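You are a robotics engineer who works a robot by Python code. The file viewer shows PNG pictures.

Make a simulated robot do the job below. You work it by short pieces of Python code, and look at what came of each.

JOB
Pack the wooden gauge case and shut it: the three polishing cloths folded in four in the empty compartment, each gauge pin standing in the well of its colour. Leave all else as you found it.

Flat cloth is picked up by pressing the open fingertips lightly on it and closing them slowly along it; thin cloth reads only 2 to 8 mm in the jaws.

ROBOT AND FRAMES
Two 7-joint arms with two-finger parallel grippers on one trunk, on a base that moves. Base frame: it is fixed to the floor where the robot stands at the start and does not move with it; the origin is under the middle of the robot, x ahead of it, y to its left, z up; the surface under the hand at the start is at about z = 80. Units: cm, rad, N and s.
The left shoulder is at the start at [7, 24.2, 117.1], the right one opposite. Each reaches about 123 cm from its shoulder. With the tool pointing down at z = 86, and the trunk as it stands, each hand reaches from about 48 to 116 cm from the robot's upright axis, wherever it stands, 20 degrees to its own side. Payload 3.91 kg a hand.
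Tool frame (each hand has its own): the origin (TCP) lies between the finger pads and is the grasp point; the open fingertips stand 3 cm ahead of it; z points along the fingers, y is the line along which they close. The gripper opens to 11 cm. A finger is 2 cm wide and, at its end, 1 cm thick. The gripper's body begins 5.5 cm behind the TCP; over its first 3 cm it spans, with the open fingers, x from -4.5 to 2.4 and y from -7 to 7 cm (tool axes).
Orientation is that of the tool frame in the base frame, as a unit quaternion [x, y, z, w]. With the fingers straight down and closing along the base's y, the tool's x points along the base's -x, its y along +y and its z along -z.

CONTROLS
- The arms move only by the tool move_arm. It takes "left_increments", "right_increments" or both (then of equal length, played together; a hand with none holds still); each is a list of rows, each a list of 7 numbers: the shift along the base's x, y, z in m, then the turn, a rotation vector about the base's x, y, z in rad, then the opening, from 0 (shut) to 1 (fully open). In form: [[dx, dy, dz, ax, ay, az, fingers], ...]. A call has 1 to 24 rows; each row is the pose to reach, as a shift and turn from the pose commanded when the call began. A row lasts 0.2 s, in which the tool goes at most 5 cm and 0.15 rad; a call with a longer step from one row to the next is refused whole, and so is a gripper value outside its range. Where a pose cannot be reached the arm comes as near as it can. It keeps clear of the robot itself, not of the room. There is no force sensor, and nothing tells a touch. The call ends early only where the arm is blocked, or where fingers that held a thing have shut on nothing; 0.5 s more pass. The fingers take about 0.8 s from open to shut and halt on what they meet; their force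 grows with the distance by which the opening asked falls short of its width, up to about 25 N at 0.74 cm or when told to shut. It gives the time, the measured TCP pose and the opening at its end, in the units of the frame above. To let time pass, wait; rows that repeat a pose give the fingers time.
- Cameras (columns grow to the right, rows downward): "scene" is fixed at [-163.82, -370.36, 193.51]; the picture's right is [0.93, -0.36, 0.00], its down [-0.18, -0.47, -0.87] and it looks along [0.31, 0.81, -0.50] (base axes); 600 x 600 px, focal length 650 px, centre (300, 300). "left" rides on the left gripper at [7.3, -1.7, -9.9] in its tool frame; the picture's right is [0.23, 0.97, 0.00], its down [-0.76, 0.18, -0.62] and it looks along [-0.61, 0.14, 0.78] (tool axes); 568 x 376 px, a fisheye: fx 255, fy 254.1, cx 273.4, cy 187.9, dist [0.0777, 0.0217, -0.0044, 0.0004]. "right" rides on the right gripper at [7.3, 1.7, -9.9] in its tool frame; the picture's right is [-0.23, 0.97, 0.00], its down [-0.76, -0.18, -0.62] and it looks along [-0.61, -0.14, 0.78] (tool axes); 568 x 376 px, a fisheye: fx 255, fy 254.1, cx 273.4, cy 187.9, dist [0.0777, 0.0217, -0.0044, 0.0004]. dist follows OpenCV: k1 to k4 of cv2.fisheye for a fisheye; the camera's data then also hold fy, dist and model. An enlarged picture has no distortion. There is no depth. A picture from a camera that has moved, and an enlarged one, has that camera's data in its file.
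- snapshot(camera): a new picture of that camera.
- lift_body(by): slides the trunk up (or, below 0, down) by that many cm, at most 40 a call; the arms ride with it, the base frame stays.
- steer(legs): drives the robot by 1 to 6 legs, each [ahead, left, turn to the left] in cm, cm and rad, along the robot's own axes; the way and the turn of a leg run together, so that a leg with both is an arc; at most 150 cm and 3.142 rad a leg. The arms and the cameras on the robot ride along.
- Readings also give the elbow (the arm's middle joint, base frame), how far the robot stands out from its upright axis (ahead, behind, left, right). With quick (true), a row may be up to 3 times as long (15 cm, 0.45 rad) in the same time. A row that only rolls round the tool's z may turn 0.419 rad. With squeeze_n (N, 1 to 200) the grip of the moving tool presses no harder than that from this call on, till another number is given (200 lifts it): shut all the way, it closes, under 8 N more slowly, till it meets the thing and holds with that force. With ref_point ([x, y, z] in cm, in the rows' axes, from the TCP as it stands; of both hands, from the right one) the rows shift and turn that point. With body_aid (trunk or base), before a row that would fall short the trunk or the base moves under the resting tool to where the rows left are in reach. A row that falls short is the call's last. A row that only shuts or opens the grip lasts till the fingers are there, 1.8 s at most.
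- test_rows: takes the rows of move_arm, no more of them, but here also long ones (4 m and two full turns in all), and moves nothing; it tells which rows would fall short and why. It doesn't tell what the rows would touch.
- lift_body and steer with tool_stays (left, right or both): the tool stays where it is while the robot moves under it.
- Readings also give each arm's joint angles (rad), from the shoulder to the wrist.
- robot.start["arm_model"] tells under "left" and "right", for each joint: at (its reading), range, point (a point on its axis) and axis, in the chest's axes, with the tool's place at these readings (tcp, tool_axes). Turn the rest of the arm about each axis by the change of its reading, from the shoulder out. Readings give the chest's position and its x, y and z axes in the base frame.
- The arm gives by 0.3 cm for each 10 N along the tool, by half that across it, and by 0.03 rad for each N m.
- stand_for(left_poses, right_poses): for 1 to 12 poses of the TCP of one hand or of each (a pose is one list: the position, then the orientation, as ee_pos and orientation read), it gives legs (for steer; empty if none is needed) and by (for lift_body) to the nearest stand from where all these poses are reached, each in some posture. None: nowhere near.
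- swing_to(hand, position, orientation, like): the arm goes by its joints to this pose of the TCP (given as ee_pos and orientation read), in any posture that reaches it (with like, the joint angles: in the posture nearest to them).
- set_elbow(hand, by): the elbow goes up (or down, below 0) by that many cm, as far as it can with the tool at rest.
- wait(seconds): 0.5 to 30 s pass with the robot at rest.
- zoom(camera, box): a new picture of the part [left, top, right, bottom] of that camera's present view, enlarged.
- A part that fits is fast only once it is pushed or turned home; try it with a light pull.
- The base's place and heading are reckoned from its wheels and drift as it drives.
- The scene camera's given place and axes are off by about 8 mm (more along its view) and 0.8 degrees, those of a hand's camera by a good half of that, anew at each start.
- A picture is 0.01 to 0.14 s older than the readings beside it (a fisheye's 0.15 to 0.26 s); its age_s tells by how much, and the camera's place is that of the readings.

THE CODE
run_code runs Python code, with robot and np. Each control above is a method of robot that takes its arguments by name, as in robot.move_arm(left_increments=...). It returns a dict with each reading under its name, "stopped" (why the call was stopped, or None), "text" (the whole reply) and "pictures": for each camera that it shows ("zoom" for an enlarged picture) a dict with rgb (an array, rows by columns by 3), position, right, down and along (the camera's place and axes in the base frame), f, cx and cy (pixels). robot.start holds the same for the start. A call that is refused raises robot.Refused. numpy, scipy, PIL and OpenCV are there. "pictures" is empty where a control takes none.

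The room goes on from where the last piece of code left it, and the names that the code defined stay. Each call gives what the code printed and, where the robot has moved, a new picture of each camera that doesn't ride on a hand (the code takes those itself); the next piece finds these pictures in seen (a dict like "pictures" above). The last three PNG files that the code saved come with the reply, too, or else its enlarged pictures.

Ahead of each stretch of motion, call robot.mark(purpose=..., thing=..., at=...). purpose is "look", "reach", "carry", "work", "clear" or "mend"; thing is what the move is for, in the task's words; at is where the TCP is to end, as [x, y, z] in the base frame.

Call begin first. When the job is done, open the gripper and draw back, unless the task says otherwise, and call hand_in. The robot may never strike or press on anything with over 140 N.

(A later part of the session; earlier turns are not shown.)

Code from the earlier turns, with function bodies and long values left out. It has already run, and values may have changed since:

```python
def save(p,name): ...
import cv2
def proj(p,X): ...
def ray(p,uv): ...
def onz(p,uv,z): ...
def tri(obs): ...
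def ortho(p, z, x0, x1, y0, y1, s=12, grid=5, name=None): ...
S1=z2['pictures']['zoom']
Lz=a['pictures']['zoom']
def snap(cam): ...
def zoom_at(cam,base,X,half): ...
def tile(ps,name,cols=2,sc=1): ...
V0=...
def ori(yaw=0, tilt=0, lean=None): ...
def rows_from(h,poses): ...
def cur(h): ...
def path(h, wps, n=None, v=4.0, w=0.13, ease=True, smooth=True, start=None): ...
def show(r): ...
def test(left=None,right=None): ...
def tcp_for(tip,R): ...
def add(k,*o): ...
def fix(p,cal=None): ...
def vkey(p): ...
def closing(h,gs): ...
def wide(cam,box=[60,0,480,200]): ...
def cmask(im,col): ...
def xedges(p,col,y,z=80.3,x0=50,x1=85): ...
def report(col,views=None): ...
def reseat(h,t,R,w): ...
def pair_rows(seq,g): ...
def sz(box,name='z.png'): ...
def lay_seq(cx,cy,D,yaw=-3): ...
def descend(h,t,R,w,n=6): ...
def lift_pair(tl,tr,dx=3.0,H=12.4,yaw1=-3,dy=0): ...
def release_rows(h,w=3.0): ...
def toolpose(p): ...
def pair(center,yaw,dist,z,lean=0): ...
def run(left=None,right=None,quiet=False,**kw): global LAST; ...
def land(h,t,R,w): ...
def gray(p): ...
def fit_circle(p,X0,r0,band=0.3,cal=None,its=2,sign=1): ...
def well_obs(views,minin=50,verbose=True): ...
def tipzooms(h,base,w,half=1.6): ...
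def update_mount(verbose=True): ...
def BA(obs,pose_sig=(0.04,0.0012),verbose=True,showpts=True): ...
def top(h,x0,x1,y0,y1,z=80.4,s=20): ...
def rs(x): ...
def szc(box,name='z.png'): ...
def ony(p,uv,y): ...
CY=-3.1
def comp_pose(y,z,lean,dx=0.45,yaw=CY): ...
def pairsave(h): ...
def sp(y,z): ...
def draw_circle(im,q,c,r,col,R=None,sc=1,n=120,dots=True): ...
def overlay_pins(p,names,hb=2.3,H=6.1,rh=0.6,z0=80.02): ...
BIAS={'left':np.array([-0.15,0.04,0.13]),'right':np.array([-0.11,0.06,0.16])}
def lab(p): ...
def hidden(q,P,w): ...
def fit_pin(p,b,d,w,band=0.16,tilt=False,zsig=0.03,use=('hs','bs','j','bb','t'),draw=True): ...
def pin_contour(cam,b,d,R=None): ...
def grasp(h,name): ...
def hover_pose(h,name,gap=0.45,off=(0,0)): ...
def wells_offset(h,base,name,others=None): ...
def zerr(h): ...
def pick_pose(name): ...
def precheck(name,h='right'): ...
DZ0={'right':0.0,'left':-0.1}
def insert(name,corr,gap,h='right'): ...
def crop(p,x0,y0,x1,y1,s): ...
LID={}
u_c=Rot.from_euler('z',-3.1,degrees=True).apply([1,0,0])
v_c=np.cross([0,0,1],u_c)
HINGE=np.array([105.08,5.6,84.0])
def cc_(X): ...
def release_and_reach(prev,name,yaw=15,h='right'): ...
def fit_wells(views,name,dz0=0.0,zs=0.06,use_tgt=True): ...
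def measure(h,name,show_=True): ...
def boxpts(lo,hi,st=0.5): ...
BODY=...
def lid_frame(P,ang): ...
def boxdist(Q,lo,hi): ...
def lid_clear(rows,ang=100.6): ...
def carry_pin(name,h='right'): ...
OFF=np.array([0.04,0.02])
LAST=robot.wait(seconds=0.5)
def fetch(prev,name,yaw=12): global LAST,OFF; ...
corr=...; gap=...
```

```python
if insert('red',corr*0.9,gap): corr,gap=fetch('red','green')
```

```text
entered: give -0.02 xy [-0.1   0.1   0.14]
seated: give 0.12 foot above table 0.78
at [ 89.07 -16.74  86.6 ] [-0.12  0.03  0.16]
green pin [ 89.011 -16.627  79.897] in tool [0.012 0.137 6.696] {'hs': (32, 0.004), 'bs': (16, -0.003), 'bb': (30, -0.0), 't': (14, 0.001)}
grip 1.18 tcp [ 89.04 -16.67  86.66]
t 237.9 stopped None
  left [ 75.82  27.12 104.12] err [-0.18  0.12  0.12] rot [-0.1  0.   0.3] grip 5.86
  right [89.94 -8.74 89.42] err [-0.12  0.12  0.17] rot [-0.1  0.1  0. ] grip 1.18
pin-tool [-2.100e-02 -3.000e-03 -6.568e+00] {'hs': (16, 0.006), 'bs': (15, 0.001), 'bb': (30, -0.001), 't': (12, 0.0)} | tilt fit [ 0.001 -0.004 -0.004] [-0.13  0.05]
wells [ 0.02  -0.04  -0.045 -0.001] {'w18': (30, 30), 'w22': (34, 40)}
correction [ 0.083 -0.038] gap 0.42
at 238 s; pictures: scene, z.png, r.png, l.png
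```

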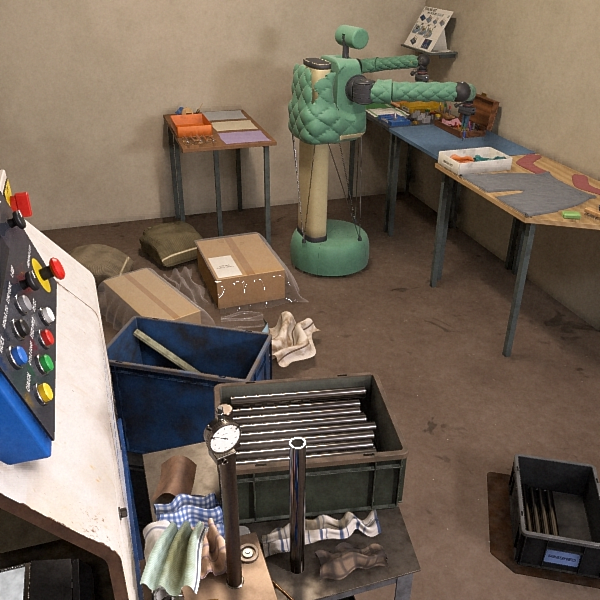

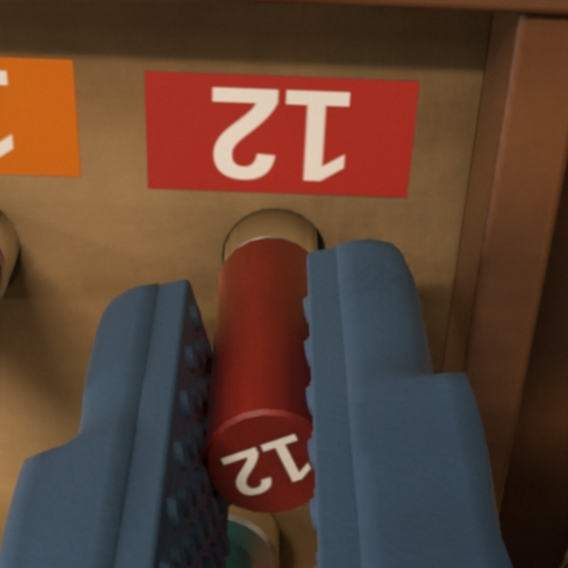

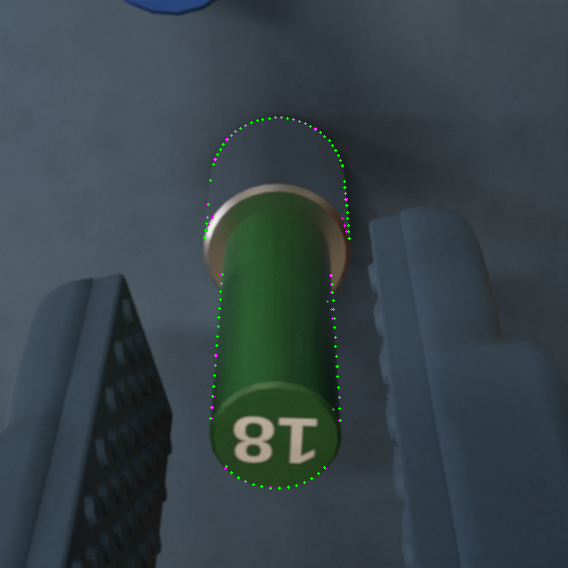

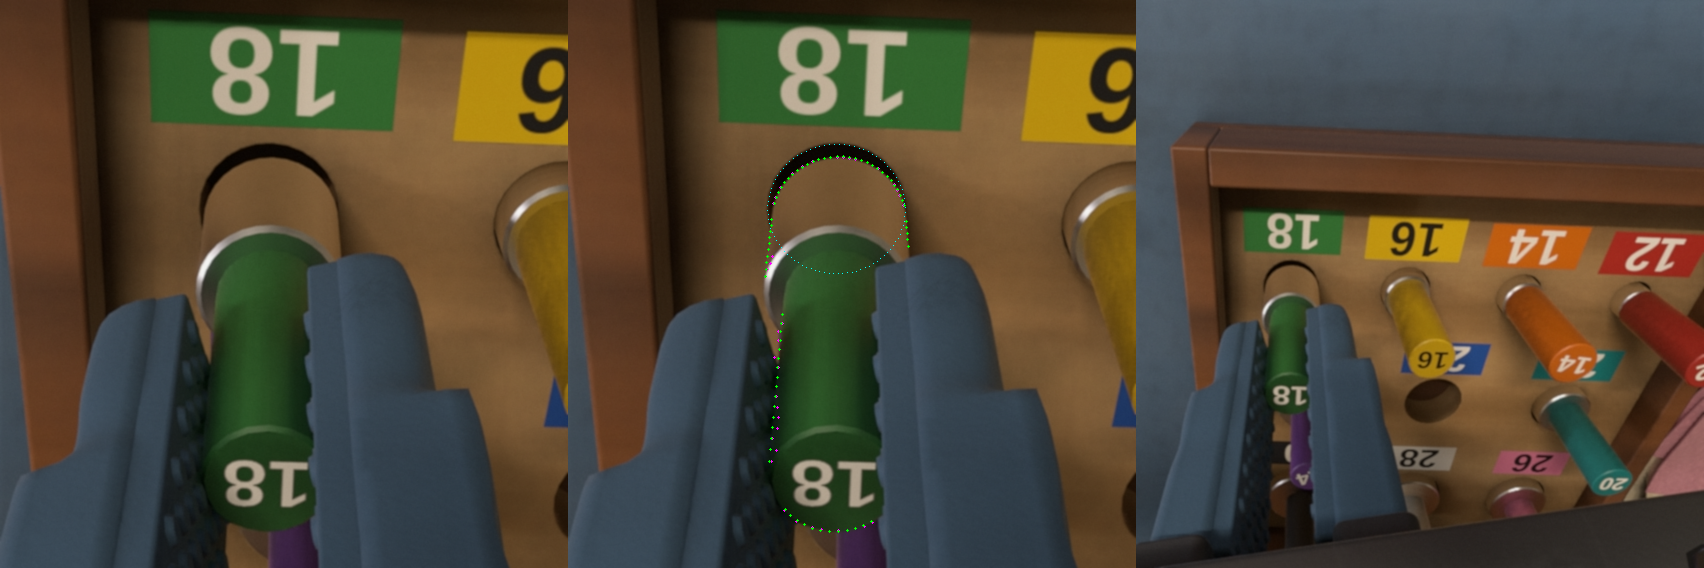

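```python
def fetch(prev,name,yaw=12):
    global OFF,LAST
    d=release_and_reach(prev,name,yaw)
    if abs(d[1])>0.25 or abs(d[0])>0.3: print('OFF CENTRE'); return None,None
    OFF=np.array([-0.04,0.04])
    carry_pin(name); LAST=robot.wait(seconds=0.5); corr,gap,z=measure('right',name); return corr,gap
if insert('green',corr*0.9,gap): corr,gap=fetch('green','blue')
```

```text
entered: give 0.02 xy [-0.15  0.05  0.2 ]
seated: give 0.09 foot above table 0.79
at [ 84.27 -17.44  86.67] [-0.2   0.04  0.23]
blue pin [ 84.266 -17.377  79.949] in tool [-0.038  0.083  6.728] {'hs': (32, 0.0), 'bs': (13, -0.003), 'bb': (30, -0.0), 't': (14, 0.001)}
grip 1.2 tcp [ 84.33 -17.45  86.65]
t 247.2 stopped None
  left [ 75.81  27.14 104.12] err [-0.19  0.14  0.12] rot [-0.1  0.   0.3] grip 5.86
  right [95.16 -2.98 89.39] err [-0.1   0.16  0.16] rot [-0.1 -0.   0. ] grip 1.2
pin-tool [ 2.600e-02 -4.000e-03 -6.585e+00] {'hs': (4, 0.002), 'bs': (13, -0.004), 'bb': (30, 0.0), 't': (12, 0.003)} | tilt fit [ 0.    -0.001  0.001] [-0.04 -0.03]
wells [ 0.035 -0.068 -0.035 -0.   ] {'w22': (30, 30)}
correction [-0.053 -0.085] gap 0.36
at 248 s; pictures: scene, z.png, r.png, l.png
```

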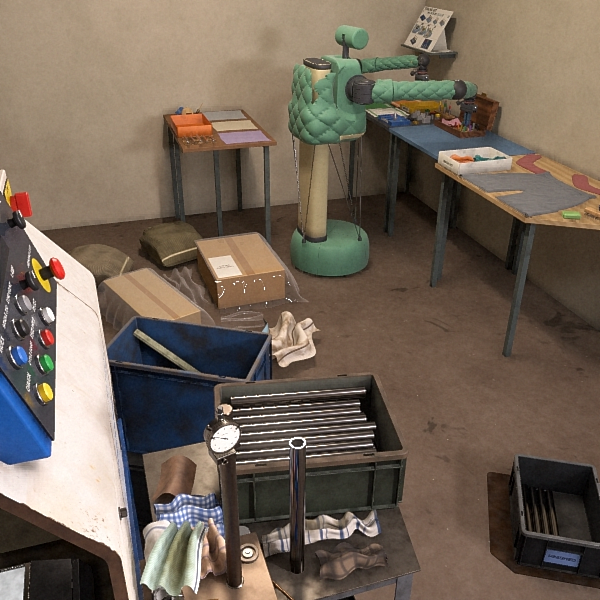

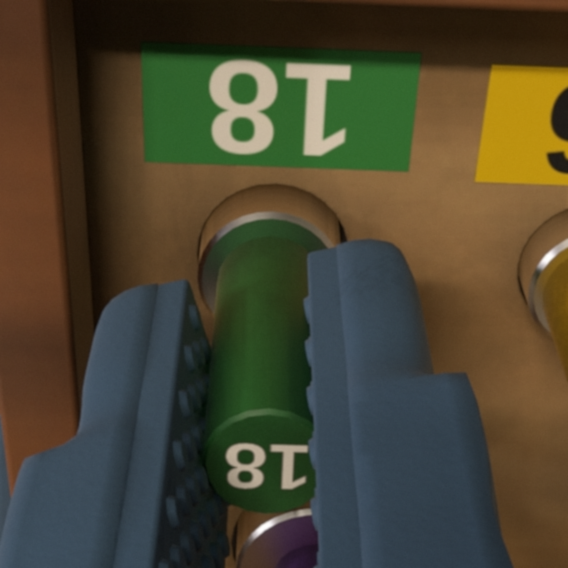

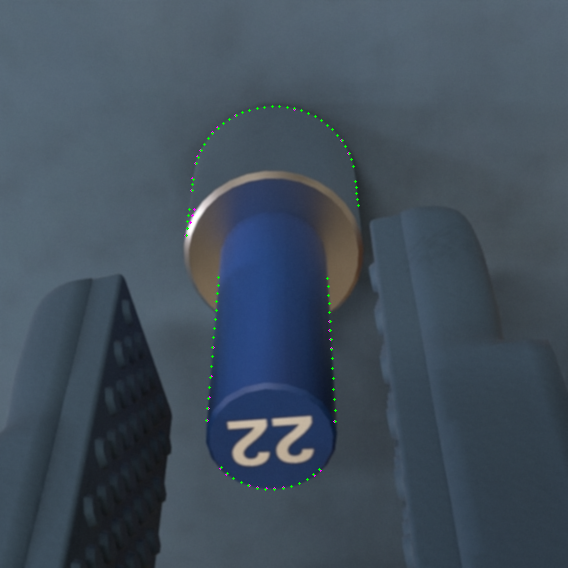

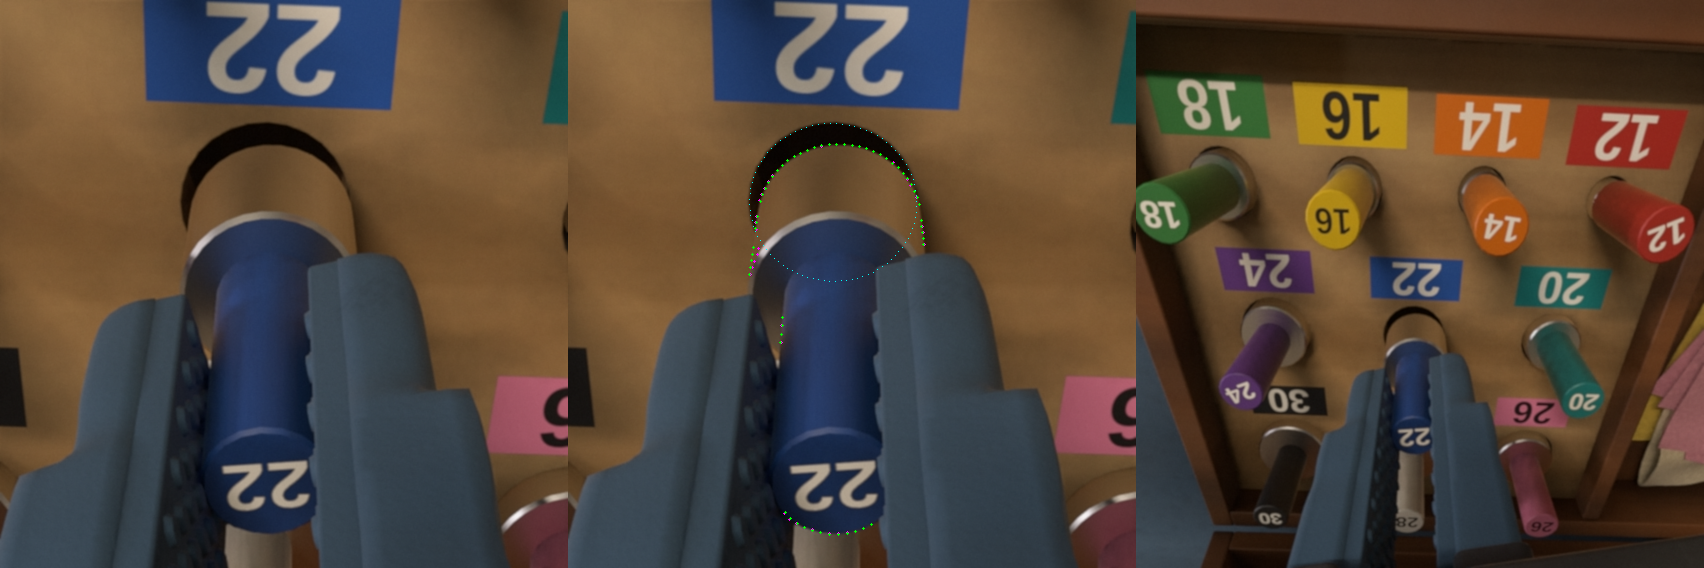

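```python
ok=insert('blue',corr*0.9,gap)
Stab=szc([470,88,495,113]) ; 
for k,X in LID.items(): print(k,proj(fix(Stab),X).round())
```

```text
entered: give -0.01 xy [-0.17  0.12  0.17]
seated: give 0.03 foot above table 0.77
rimR [495. 312.]
topR [572. 324.]
tabR [363. 194.]
tabL [285. 170.]
at 250 s; pictures: scene, z.png
```

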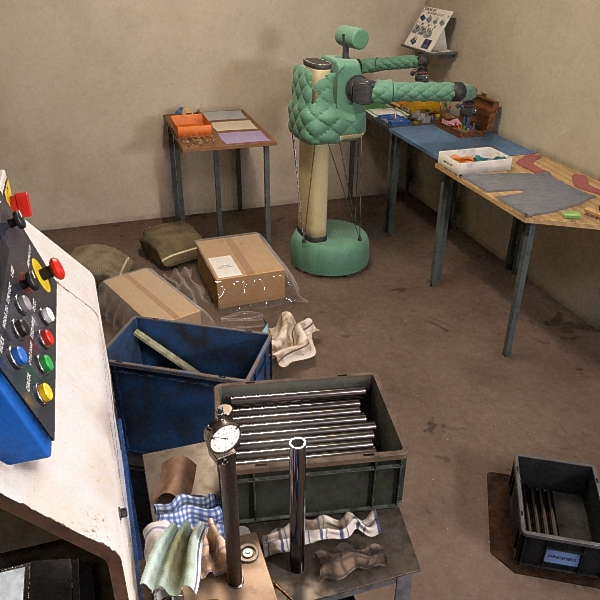

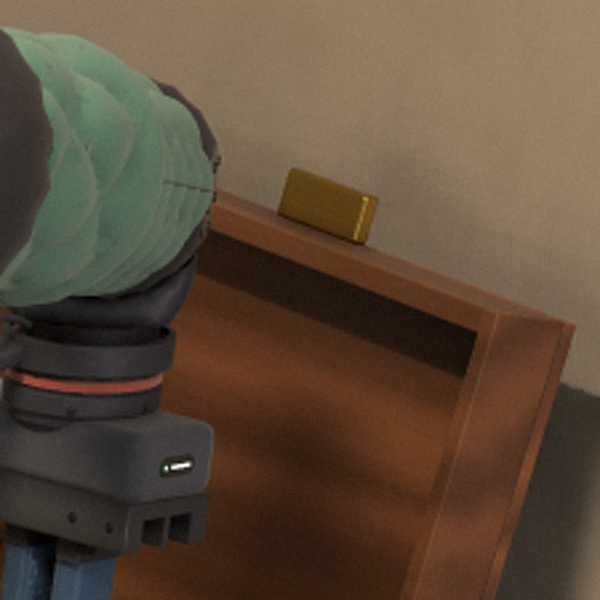

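```python
HG=HINGE+u_c*(-0.05)+np.array([0,0,0.1])
print({k:lid_frame(X,100.6).round(2) for k,X in LID.items()})
def lid_point(r,v,n,ang):
    a=np.radians(ang); ez=np.array([0,0,1.]); return HG+r*(-np.cos(a)*u_c+np.sin(a)*ez)+v*v_c+n*(np.sin(a)*u_c+np.cos(a)*ez)
PIV=[20.3,-0.35,2.45]; A0=100.6
def pitch_at(ang): return 20+(58-20)*(A0-ang)/A0
def lid_pose(ang,back=0.0):
    R=ori(CY,-pitch_at(ang)); return lid_point(*PIV,ang)-(2.3+back)*R.as_matrix()[:,2]-BIAS['left'],R
pp,Rp=lid_pose(A0,5.0); print(pp,lid_pose(A0)[0],lid_pose(0)[0])
app=path('left',[((90,17,110.5),ori(CY,-8),8),((103,7.5,112.5),Rp,9.5),(pp,Rp,9.5)],n=13)
arc=[(*lid_pose(a),0) for a in np.linspace(A0,0,9)]
test(left=app+arc)
print(lid_clear(app), [lid_clear([(*lid_pose(a),0)],a)[0] for a in np.linspace(A0,0,9)])
print('lowest body point',min((R.apply(BODY)+p)[:,2].min() for p,R,g in arc))
```

```text
{'rimR': array([ 1.886e+01, -1.840e+01, -1.000e-02]), 'topR': array([ 18.85, -18.36,   3.76]), 'tabR': array([21.  , -4.12,  2.08]), 'tabL': array([20.79,  2.41,  2.47])}
[108.80146776   5.0160633  110.33266291] [110.50906604   4.92358309 105.63419981] [82.94319479  6.41649731 87.63881431]
every row is in reach
[28.8, 26.9, 25.1, 23.4, 21.9, 20.4, 19.2, 18.3, 17.5, 16.9, 15.9, 13.7, 12.5] [7.5, 7.8, 8.2, 8.6, 8.9, 8.7, 8.4, 8.2, 7.9]
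lowest body point 83.50358267619274
at 250 s; pictures: scene
```

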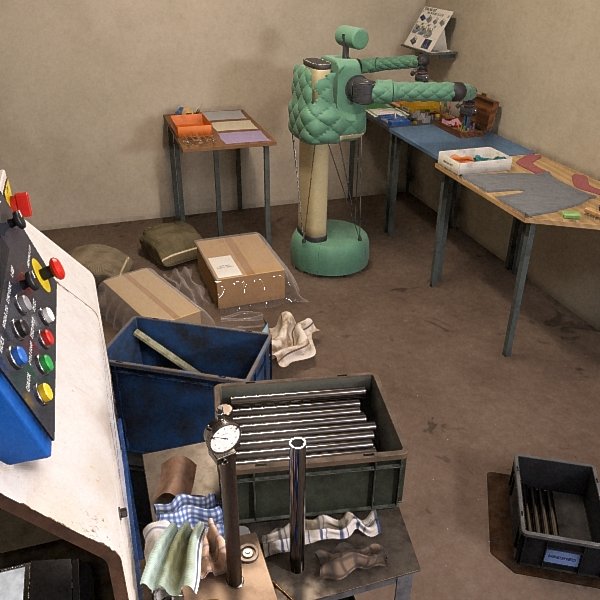

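```python
p,R,g=cur('right')
robot.mark(purpose='clear',thing='blue gauge pin',at=[76,-35,103])
run(right=[(p,R,1.7),(p+[0,0,0.1],R,2.3)],quiet=True)
b=path('right',[(np.r_[p[:2],90.6],R,2.3),(p+[-2,-3,7],R,3),((84,-22,100),ori(4,0),7),((76,-35,103),ori(0,0),10)],n=15)
a=[cur('left')]*5+app
r=run(right=b[:5],quiet=True) if False else None
robot.mark(purpose='reach',thing='wooden gauge case lid',at=[float(v) for v in pp])
r=run(a,b)
LAST=robot.wait(seconds=0.5)
base=snap('left'); zt=zoom_at('left',base,lid_point(*PIV,A0),7); zc=zoom_at('left',base,(96,6,84),20); zr=zoom_at('right',snap('right'),(95,5,84),16)
im=np.asarray(zt['rgb']).astype('uint8').copy()
for r_ in(18.85,21):
    for v in(-3.85,3.15):
        for n in(2.1,2.8):
            u=proj(fix(zt),lid_point(r_,v,n,A0)); cv2.circle(im,(int(u[0]),int(u[1])),3,(0,255,0),1)
tile([base,im,zc,zr],'l.png')
```

```text
t 256.1 stopped None
  left [108.73   5.04 110.43] err [-0.07  0.02  0.1 ] rot [ 0.1  0.1 -0. ] grip 9.46
  right [ 75.91 -35.02 103.19] err [-0.09 -0.02  0.19] rot [-0.1  0.2  0. ] grip 9.98
at 257 s; pictures: scene, l.png
```

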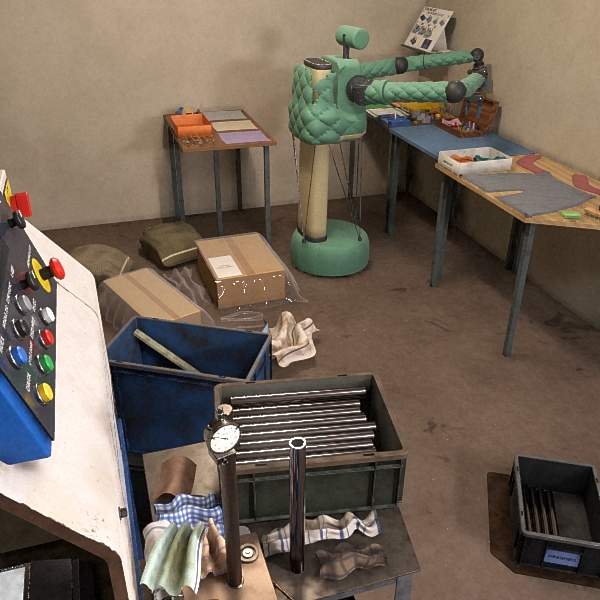

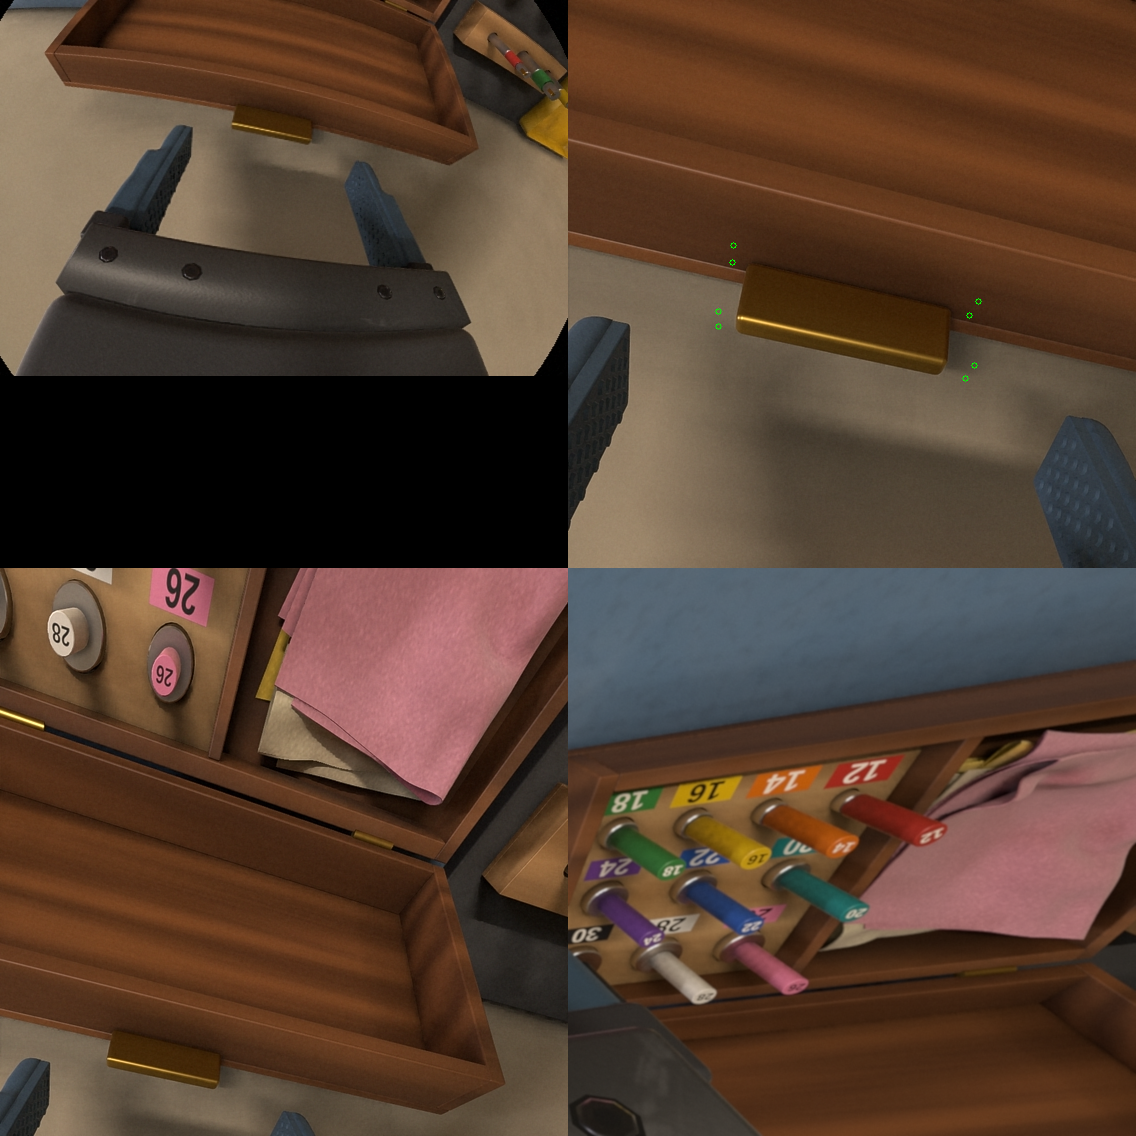

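```python
def on_lid(p,uv,k,val,ang=A0):
    q=fix(p); o=lid_frame(q['position'],ang); d=lid_frame(q['position']+ray(q,uv),ang)-o; return o+d*(val-o[k])/d[k]
b1=on_lid(zt,(184,264),0,18.85); b2=on_lid(zt,(383,308),0,18.85); print(b1.round(2),b2.round(2))
n0=(b1[2]+b2[2])/2
t1=on_lid(zt,(173,316),2,n0); t2=on_lid(zt,(376,360),2,n0); print(t1.round(2),t2.round(2))
print(on_lid(zt,(170,332),0,t1[0]).round(2),on_lid(zt,(373,374),0,t2[0]).round(2))
print('rim edge',on_lid(zt,(284,205),0,18.85).round(2))
X,e=tri([(fix(zc),(434,236)),(fix(zr),(519,370))]); print('pink far-left',X.round(1),cc_(X).round(1),e)
zc2=wide('left',[130,0,470,40]); 
tile([ortho(fix(zc2),84,83,110,-14,26,s=20,grid=2),ortho(fix(zc),84,83,110,-14,26,s=20,grid=2)],'l.png')
s1=szc([432,100,492,145])
```

```text
[18.85 -3.31  2.7 ] [18.85  2.53  2.66]
[20.62 -3.31  2.68] [20.63  2.44  2.68]
[20.62 -3.36  3.48] [20.63  2.61  3.41]
rim edge [18.85 -1.05 -0.3 ]
pink far-left [103.   19.7  84.9] [-2.8 14.   0.9] [0.23603262168176045, 0.23603262168176886]
at 257 s; pictures: l.png, z.png
```

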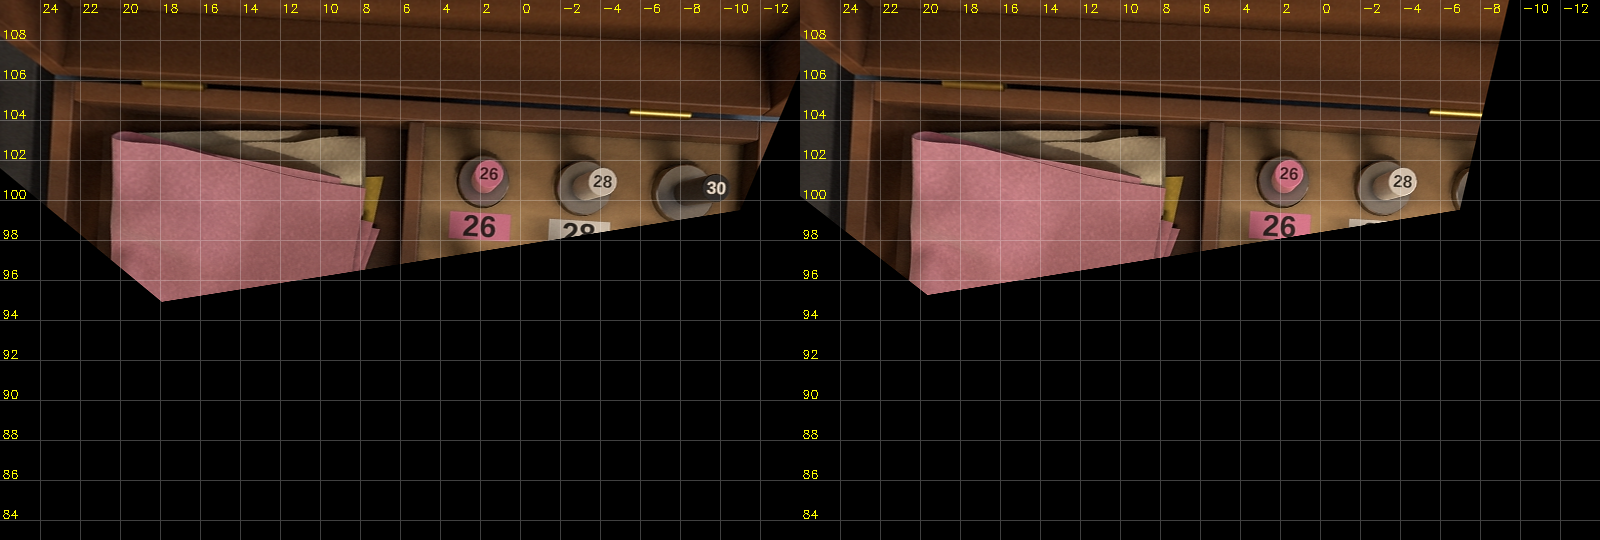

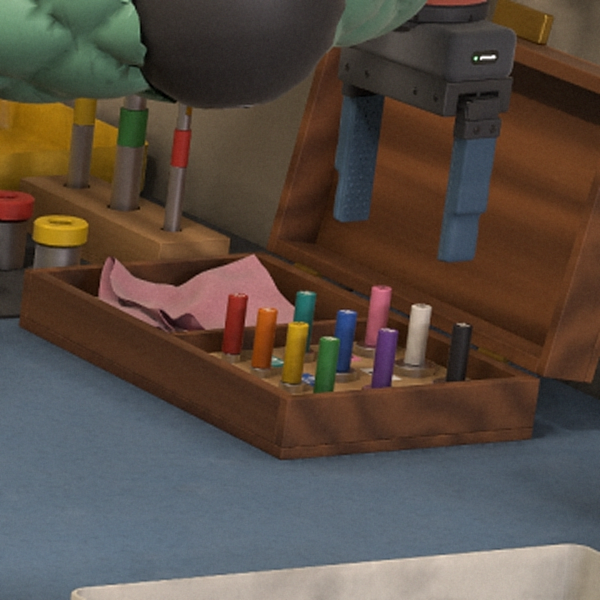

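```python
zr1=zoom_at('left',base,LID['rimR']+[1.5,0,0],4); zr2=zoom_at('left',base,lid_point(18.85,17.7,1.5,100),4)
tile([zr1,zr2],'l.png')
```

```text
at 257 s; pictures: l.png
```

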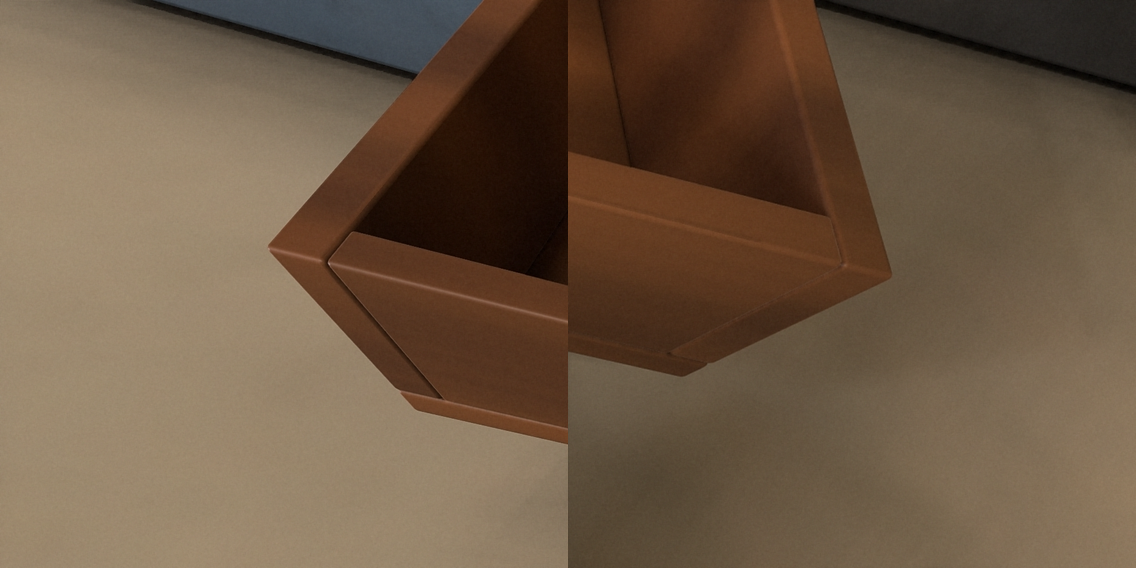

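```python
for k,o_ in {'rimR':[(S1,(260+634/4,268/4)),(Lz,(110+108/4,440+401/4)),(zr1,(268,249))],
             'topR':[(S1,(260+748/4,288/4)),(Lz,(110+220/4,440+456/4)),(zr1,(416,410))]}.items():
    X,e=tri([(fix(p),uv) for p,uv in o_]); LID[k]=X; print(k,X.round(2),np.round(e,2),lid_frame(X,100).round(2))
print('left rim corner',on_lid(zr2,(324,276),0,lid_frame(LID['rimR'],100)[0],100).round(2))
rf=lid_frame(LID['rimR'],100)[0]
b1=on_lid(zt,(184,264),0,rf,100); b2=on_lid(zt,(383,308),0,rf,100); print(b1.round(2),b2.round(2)); n0=(b1[2]+b2[2])/2
t1=on_lid(zt,(173,316),2,n0,100); t2=on_lid(zt,(376,360),2,n0,100); print(t1.round(2),t2.round(2))
print(on_lid(zt,(170,332),0,t1[0],100).round(2),on_lid(zt,(373,374),0,t2[0],100).round(2))
for nm,ob in (('hingeL',[(V0['left'][3],(782-568,1022-568)),(V0['right'][3],(815-568,1049-568)),(zc,(373,272))]),):
    X,e=tri([(fix(p),uv) for p,uv in ob]); print(nm,cc_(X).round(2),np.round(e,2))
print('wall foot',onz(fix(zr1),(300,45),80.1).round(1))
```

```text
rimR [107.4  -12.99 102.64] [0.1  0.08 0.1 ] [ 18.85 -18.43   0.1 ]
topR [111.1  -13.19 101.96] [0.04 0.11 0.11] [ 18.81 -18.44   3.87]
left rim corner [18.85 17.52  0.12]
[18.85 -3.3   2.86] [18.85  2.52  2.82]
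[20.62 -3.3   2.84] [20.64  2.43  2.84]
[20.62 -3.35  3.63] [20.64  2.59  3.56]
hingeL [-0.11 11.75  0.21] [0.04 0.1  0.12]
wall foot [113.1 -31.3  80.1]
at 257 s; pictures: none, as the robot has not moved
```

```python
Pw=lid_point(20.15,-0.4,3.22,100)
HG=HINGE+u_c*(-0.09)+np.array([0,0,0.16]); 
A0=100.3; print(lid_frame(LID['rimR'],A0).round(2)); PIV=list(lid_frame(Pw,A0)); print(np.round(PIV,2))
BIAS['left']=np.array([-0.11,0.03,0.12])
def lid_pose(ang,back=0.0):
    R=ori(CY,-pitch_at(ang)); return lid_point(*PIV,ang)-(2.45+back)*R.as_matrix()[:,2]-BIAS['left'],R
rows=[(*lid_pose(A0,b_),g_) for b_,g_ in((3.8,9),(2.0,8.3),(0.7,7.8),(0,7.6))]
robot.mark(purpose='reach',thing='wooden gauge case lid',at=[float(v) for v in rows[-1][0]])
r=run(rows)
p,R,g=cur('left')
r=run([(p,R,6.6),(p,R,0)],squeeze_n=12)
base=snap('left'); tile([zoom_at('left',base,Pw,6),szc([470,82,500,112])],'l.png')
```

```text
[ 18.79 -18.43   0.05]
[20.11 -0.4   3.16]
t 258.1 stopped None
  left [110.84   4.85 105.66] err [-0.1  -0.01  0.09] rot [ 0.1 -0.1 -0. ] grip 7.5
  right [ 75.91 -35.03 103.18] err [-0.09 -0.03  0.18] rot [-0.1  0.2  0.1] grip 9.98
t 260.1 stopped None
  left [110.87   4.86 105.68] err [-0.07  0.    0.11] rot [ 0.3  0.1 -0.1] grip 5.98
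  right [ 75.91 -35.02 103.17] err [-0.09 -0.02  0.17] rot [-0.1  0.2  0.1] grip 9.98
at 260 s; pictures: scene, z.png, l.png
```

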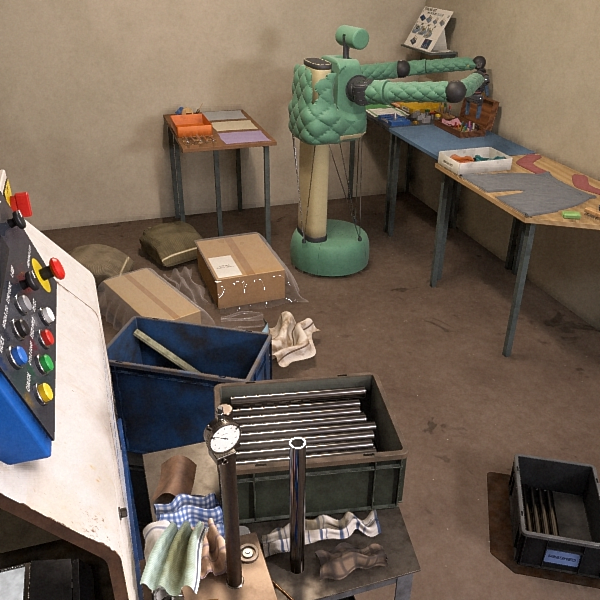

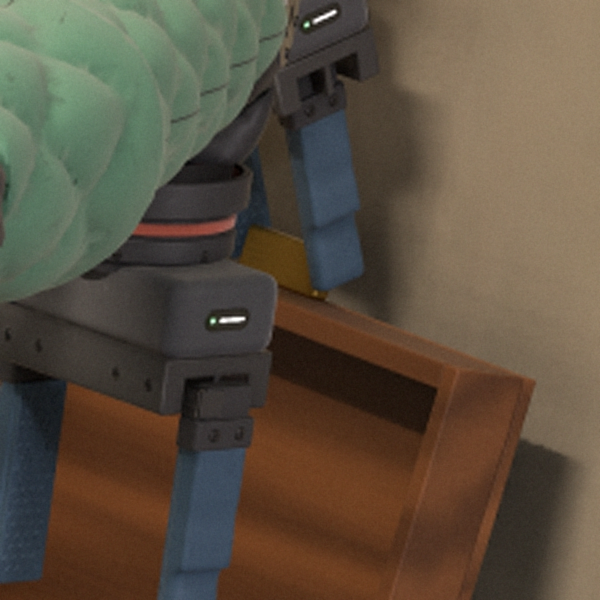

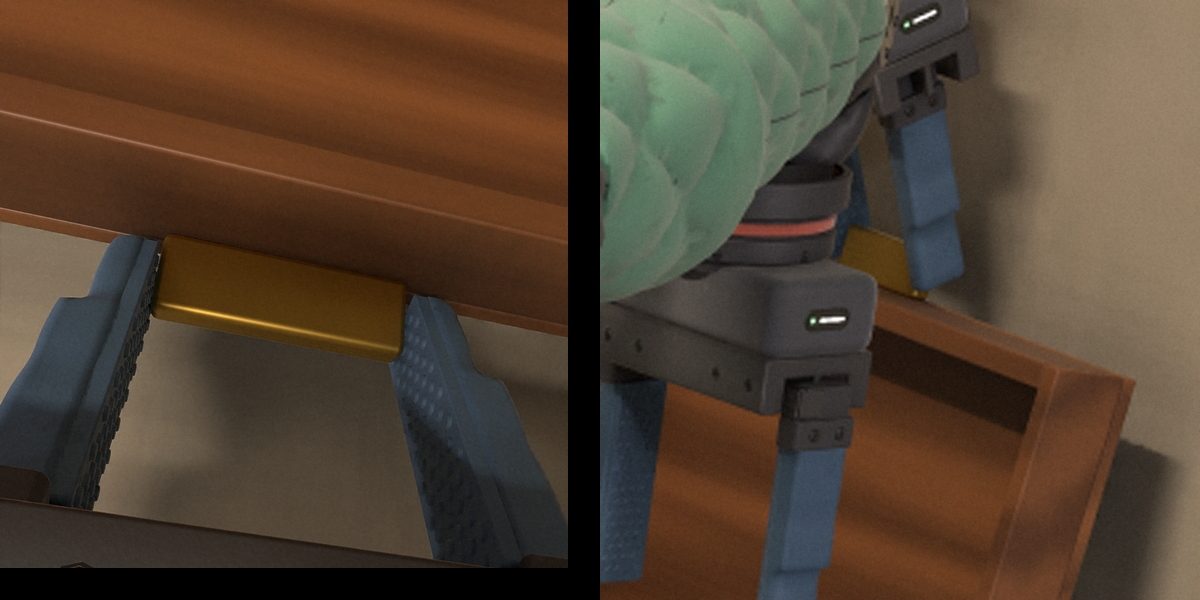

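```python
robot.mark(purpose='work',thing='wooden gauge case lid',at=[float(v) for v in lid_pose(0)[0]])
angs=[99,96,91.5,86,80,74,68,62.5,58,55]
r=run([(*lid_pose(a),0) for a in angs])
def tabview(ang):
    base=snap('left'); z=zoom_at('left',base,lid_point(*PIV,ang),6); im=np.asarray(z['rgb']).astype('uint8').copy()
    for r_ in(18.8,20.6):
        for v in(-3.35,2.55):
            u=proj(fix(z),lid_point(r_,v,2.78,ang)); cv2.circle(im,(int(u[0]),int(u[1])),3,(0,255,0),1)
    return base,im
base,im=tabview(55); s1=szc([432,85,502,150]); tile([base,im],'l.png')
```

```text
t 262.6 stopped None
  left [ 94.51   5.81 104.38] err [-0.16  0.07  0.1 ] rot [-0.   0.1 -0.1] grip 5.98
  right [ 75.91 -35.02 103.18] err [-0.09 -0.02  0.18] rot [-0.1  0.2  0.1] grip 9.98
at 263 s; pictures: scene, z.png, l.png
```

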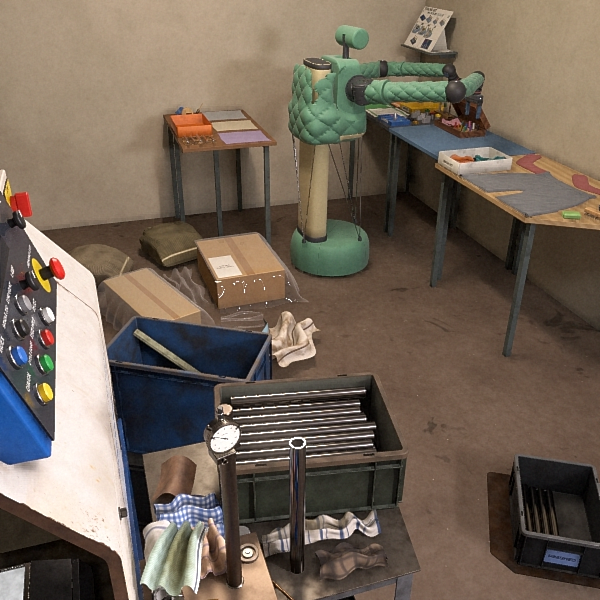

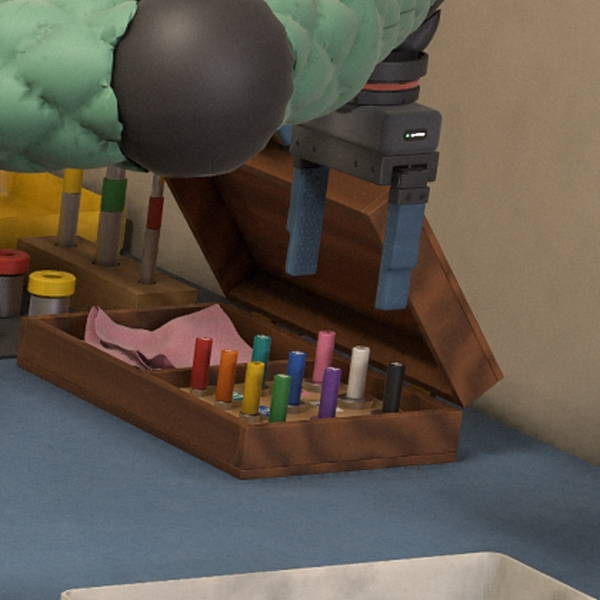

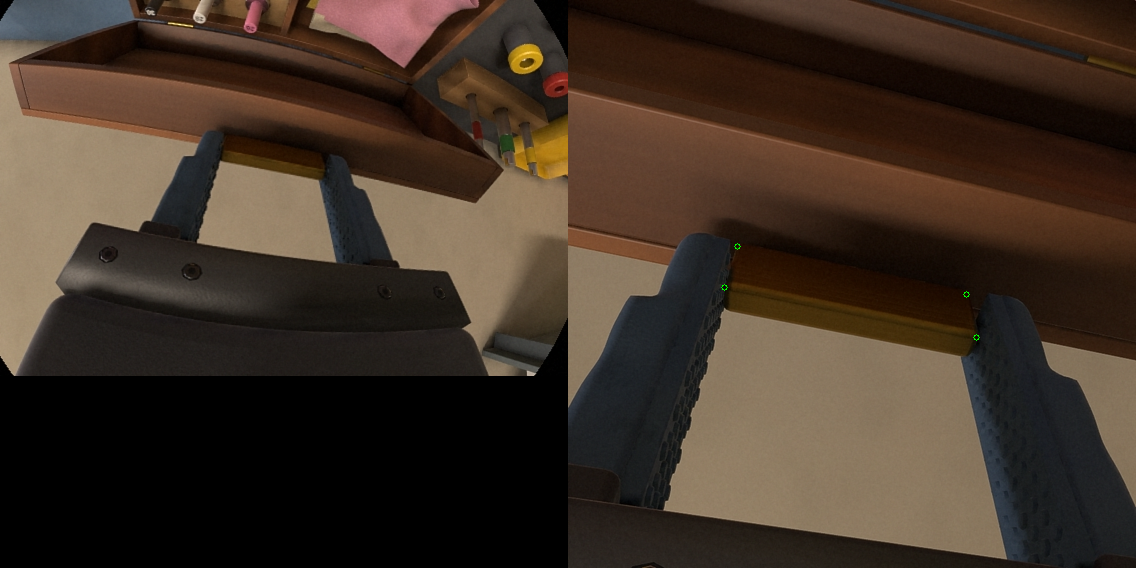

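```python
angs=[53,49,43.5,37.5,31.5,25.5,20,15.5,12,10]
r=run([(*lid_pose(a),0) for a in angs])
base,im=tabview(10); s1=szc([432,100,492,150]); zg=zoom_at('left',base,(87,14,85.5),9)
tile([base,im,zg,s1],'l.png')
```

```text
t 265.0 stopped None
  left [83.68  6.43 92.16] err [-0.18  0.11  0.08] rot [0.1 0.2 0.1] grip 5.98
  right [ 75.93 -35.02 103.16] err [-0.07 -0.02  0.16] rot [-0.1  0.2  0.1] grip 9.98
at 265 s; pictures: scene, z.png, l.png
```

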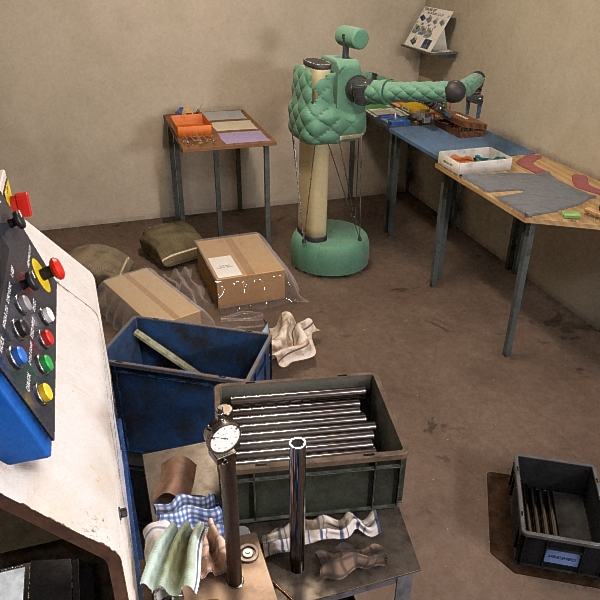

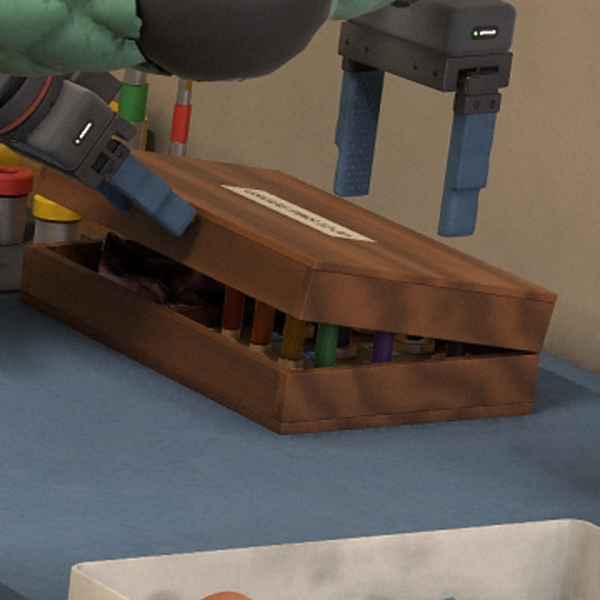

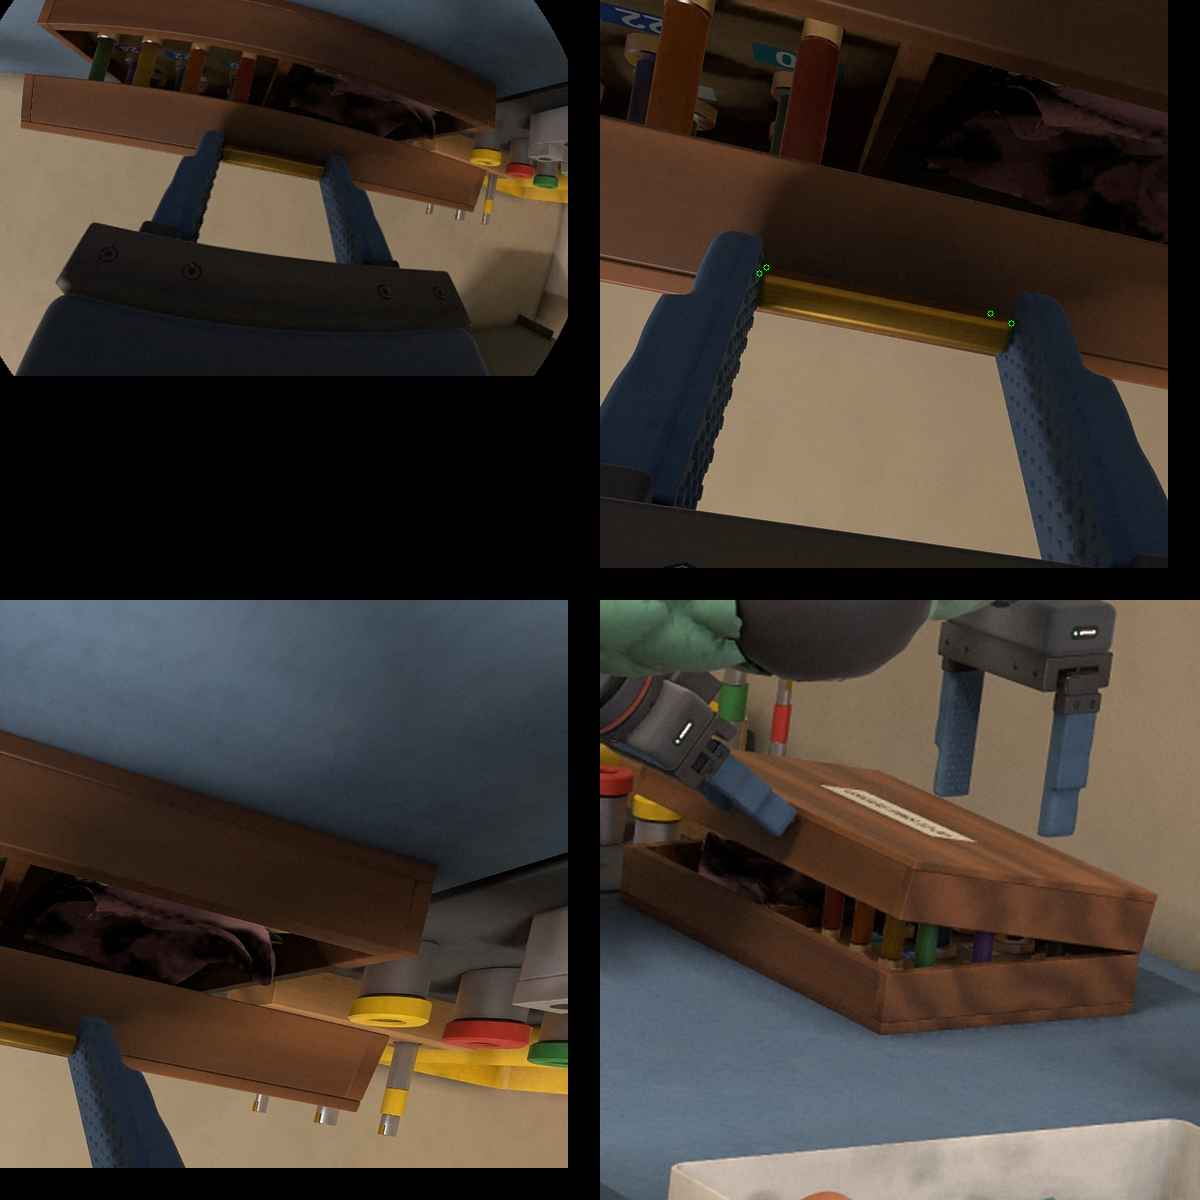

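```python
angs=[8.5,6,3.5,1.6,0.3,-0.6]
r=run([(*lid_pose(a),0) for a in angs])
LAST=robot.wait(seconds=0.5)
base,im=tabview(0); s1=szc([432,100,492,150]); zg=zoom_at('left',base,(87,18,84),7)
tile([base,im,zg,s1],'l.png')
```

```text
t 266.7 stopped None
  left [82.71  6.48 88.39] err [-0.17  0.1   0.11] rot [-0.   0.2  0.1] grip 5.98
  right [ 75.92 -35.04 103.15] err [-0.08 -0.04  0.15] rot [-0.1  0.3  0.1] grip 9.98
at 267 s; pictures: scene, z.png, l.png
```

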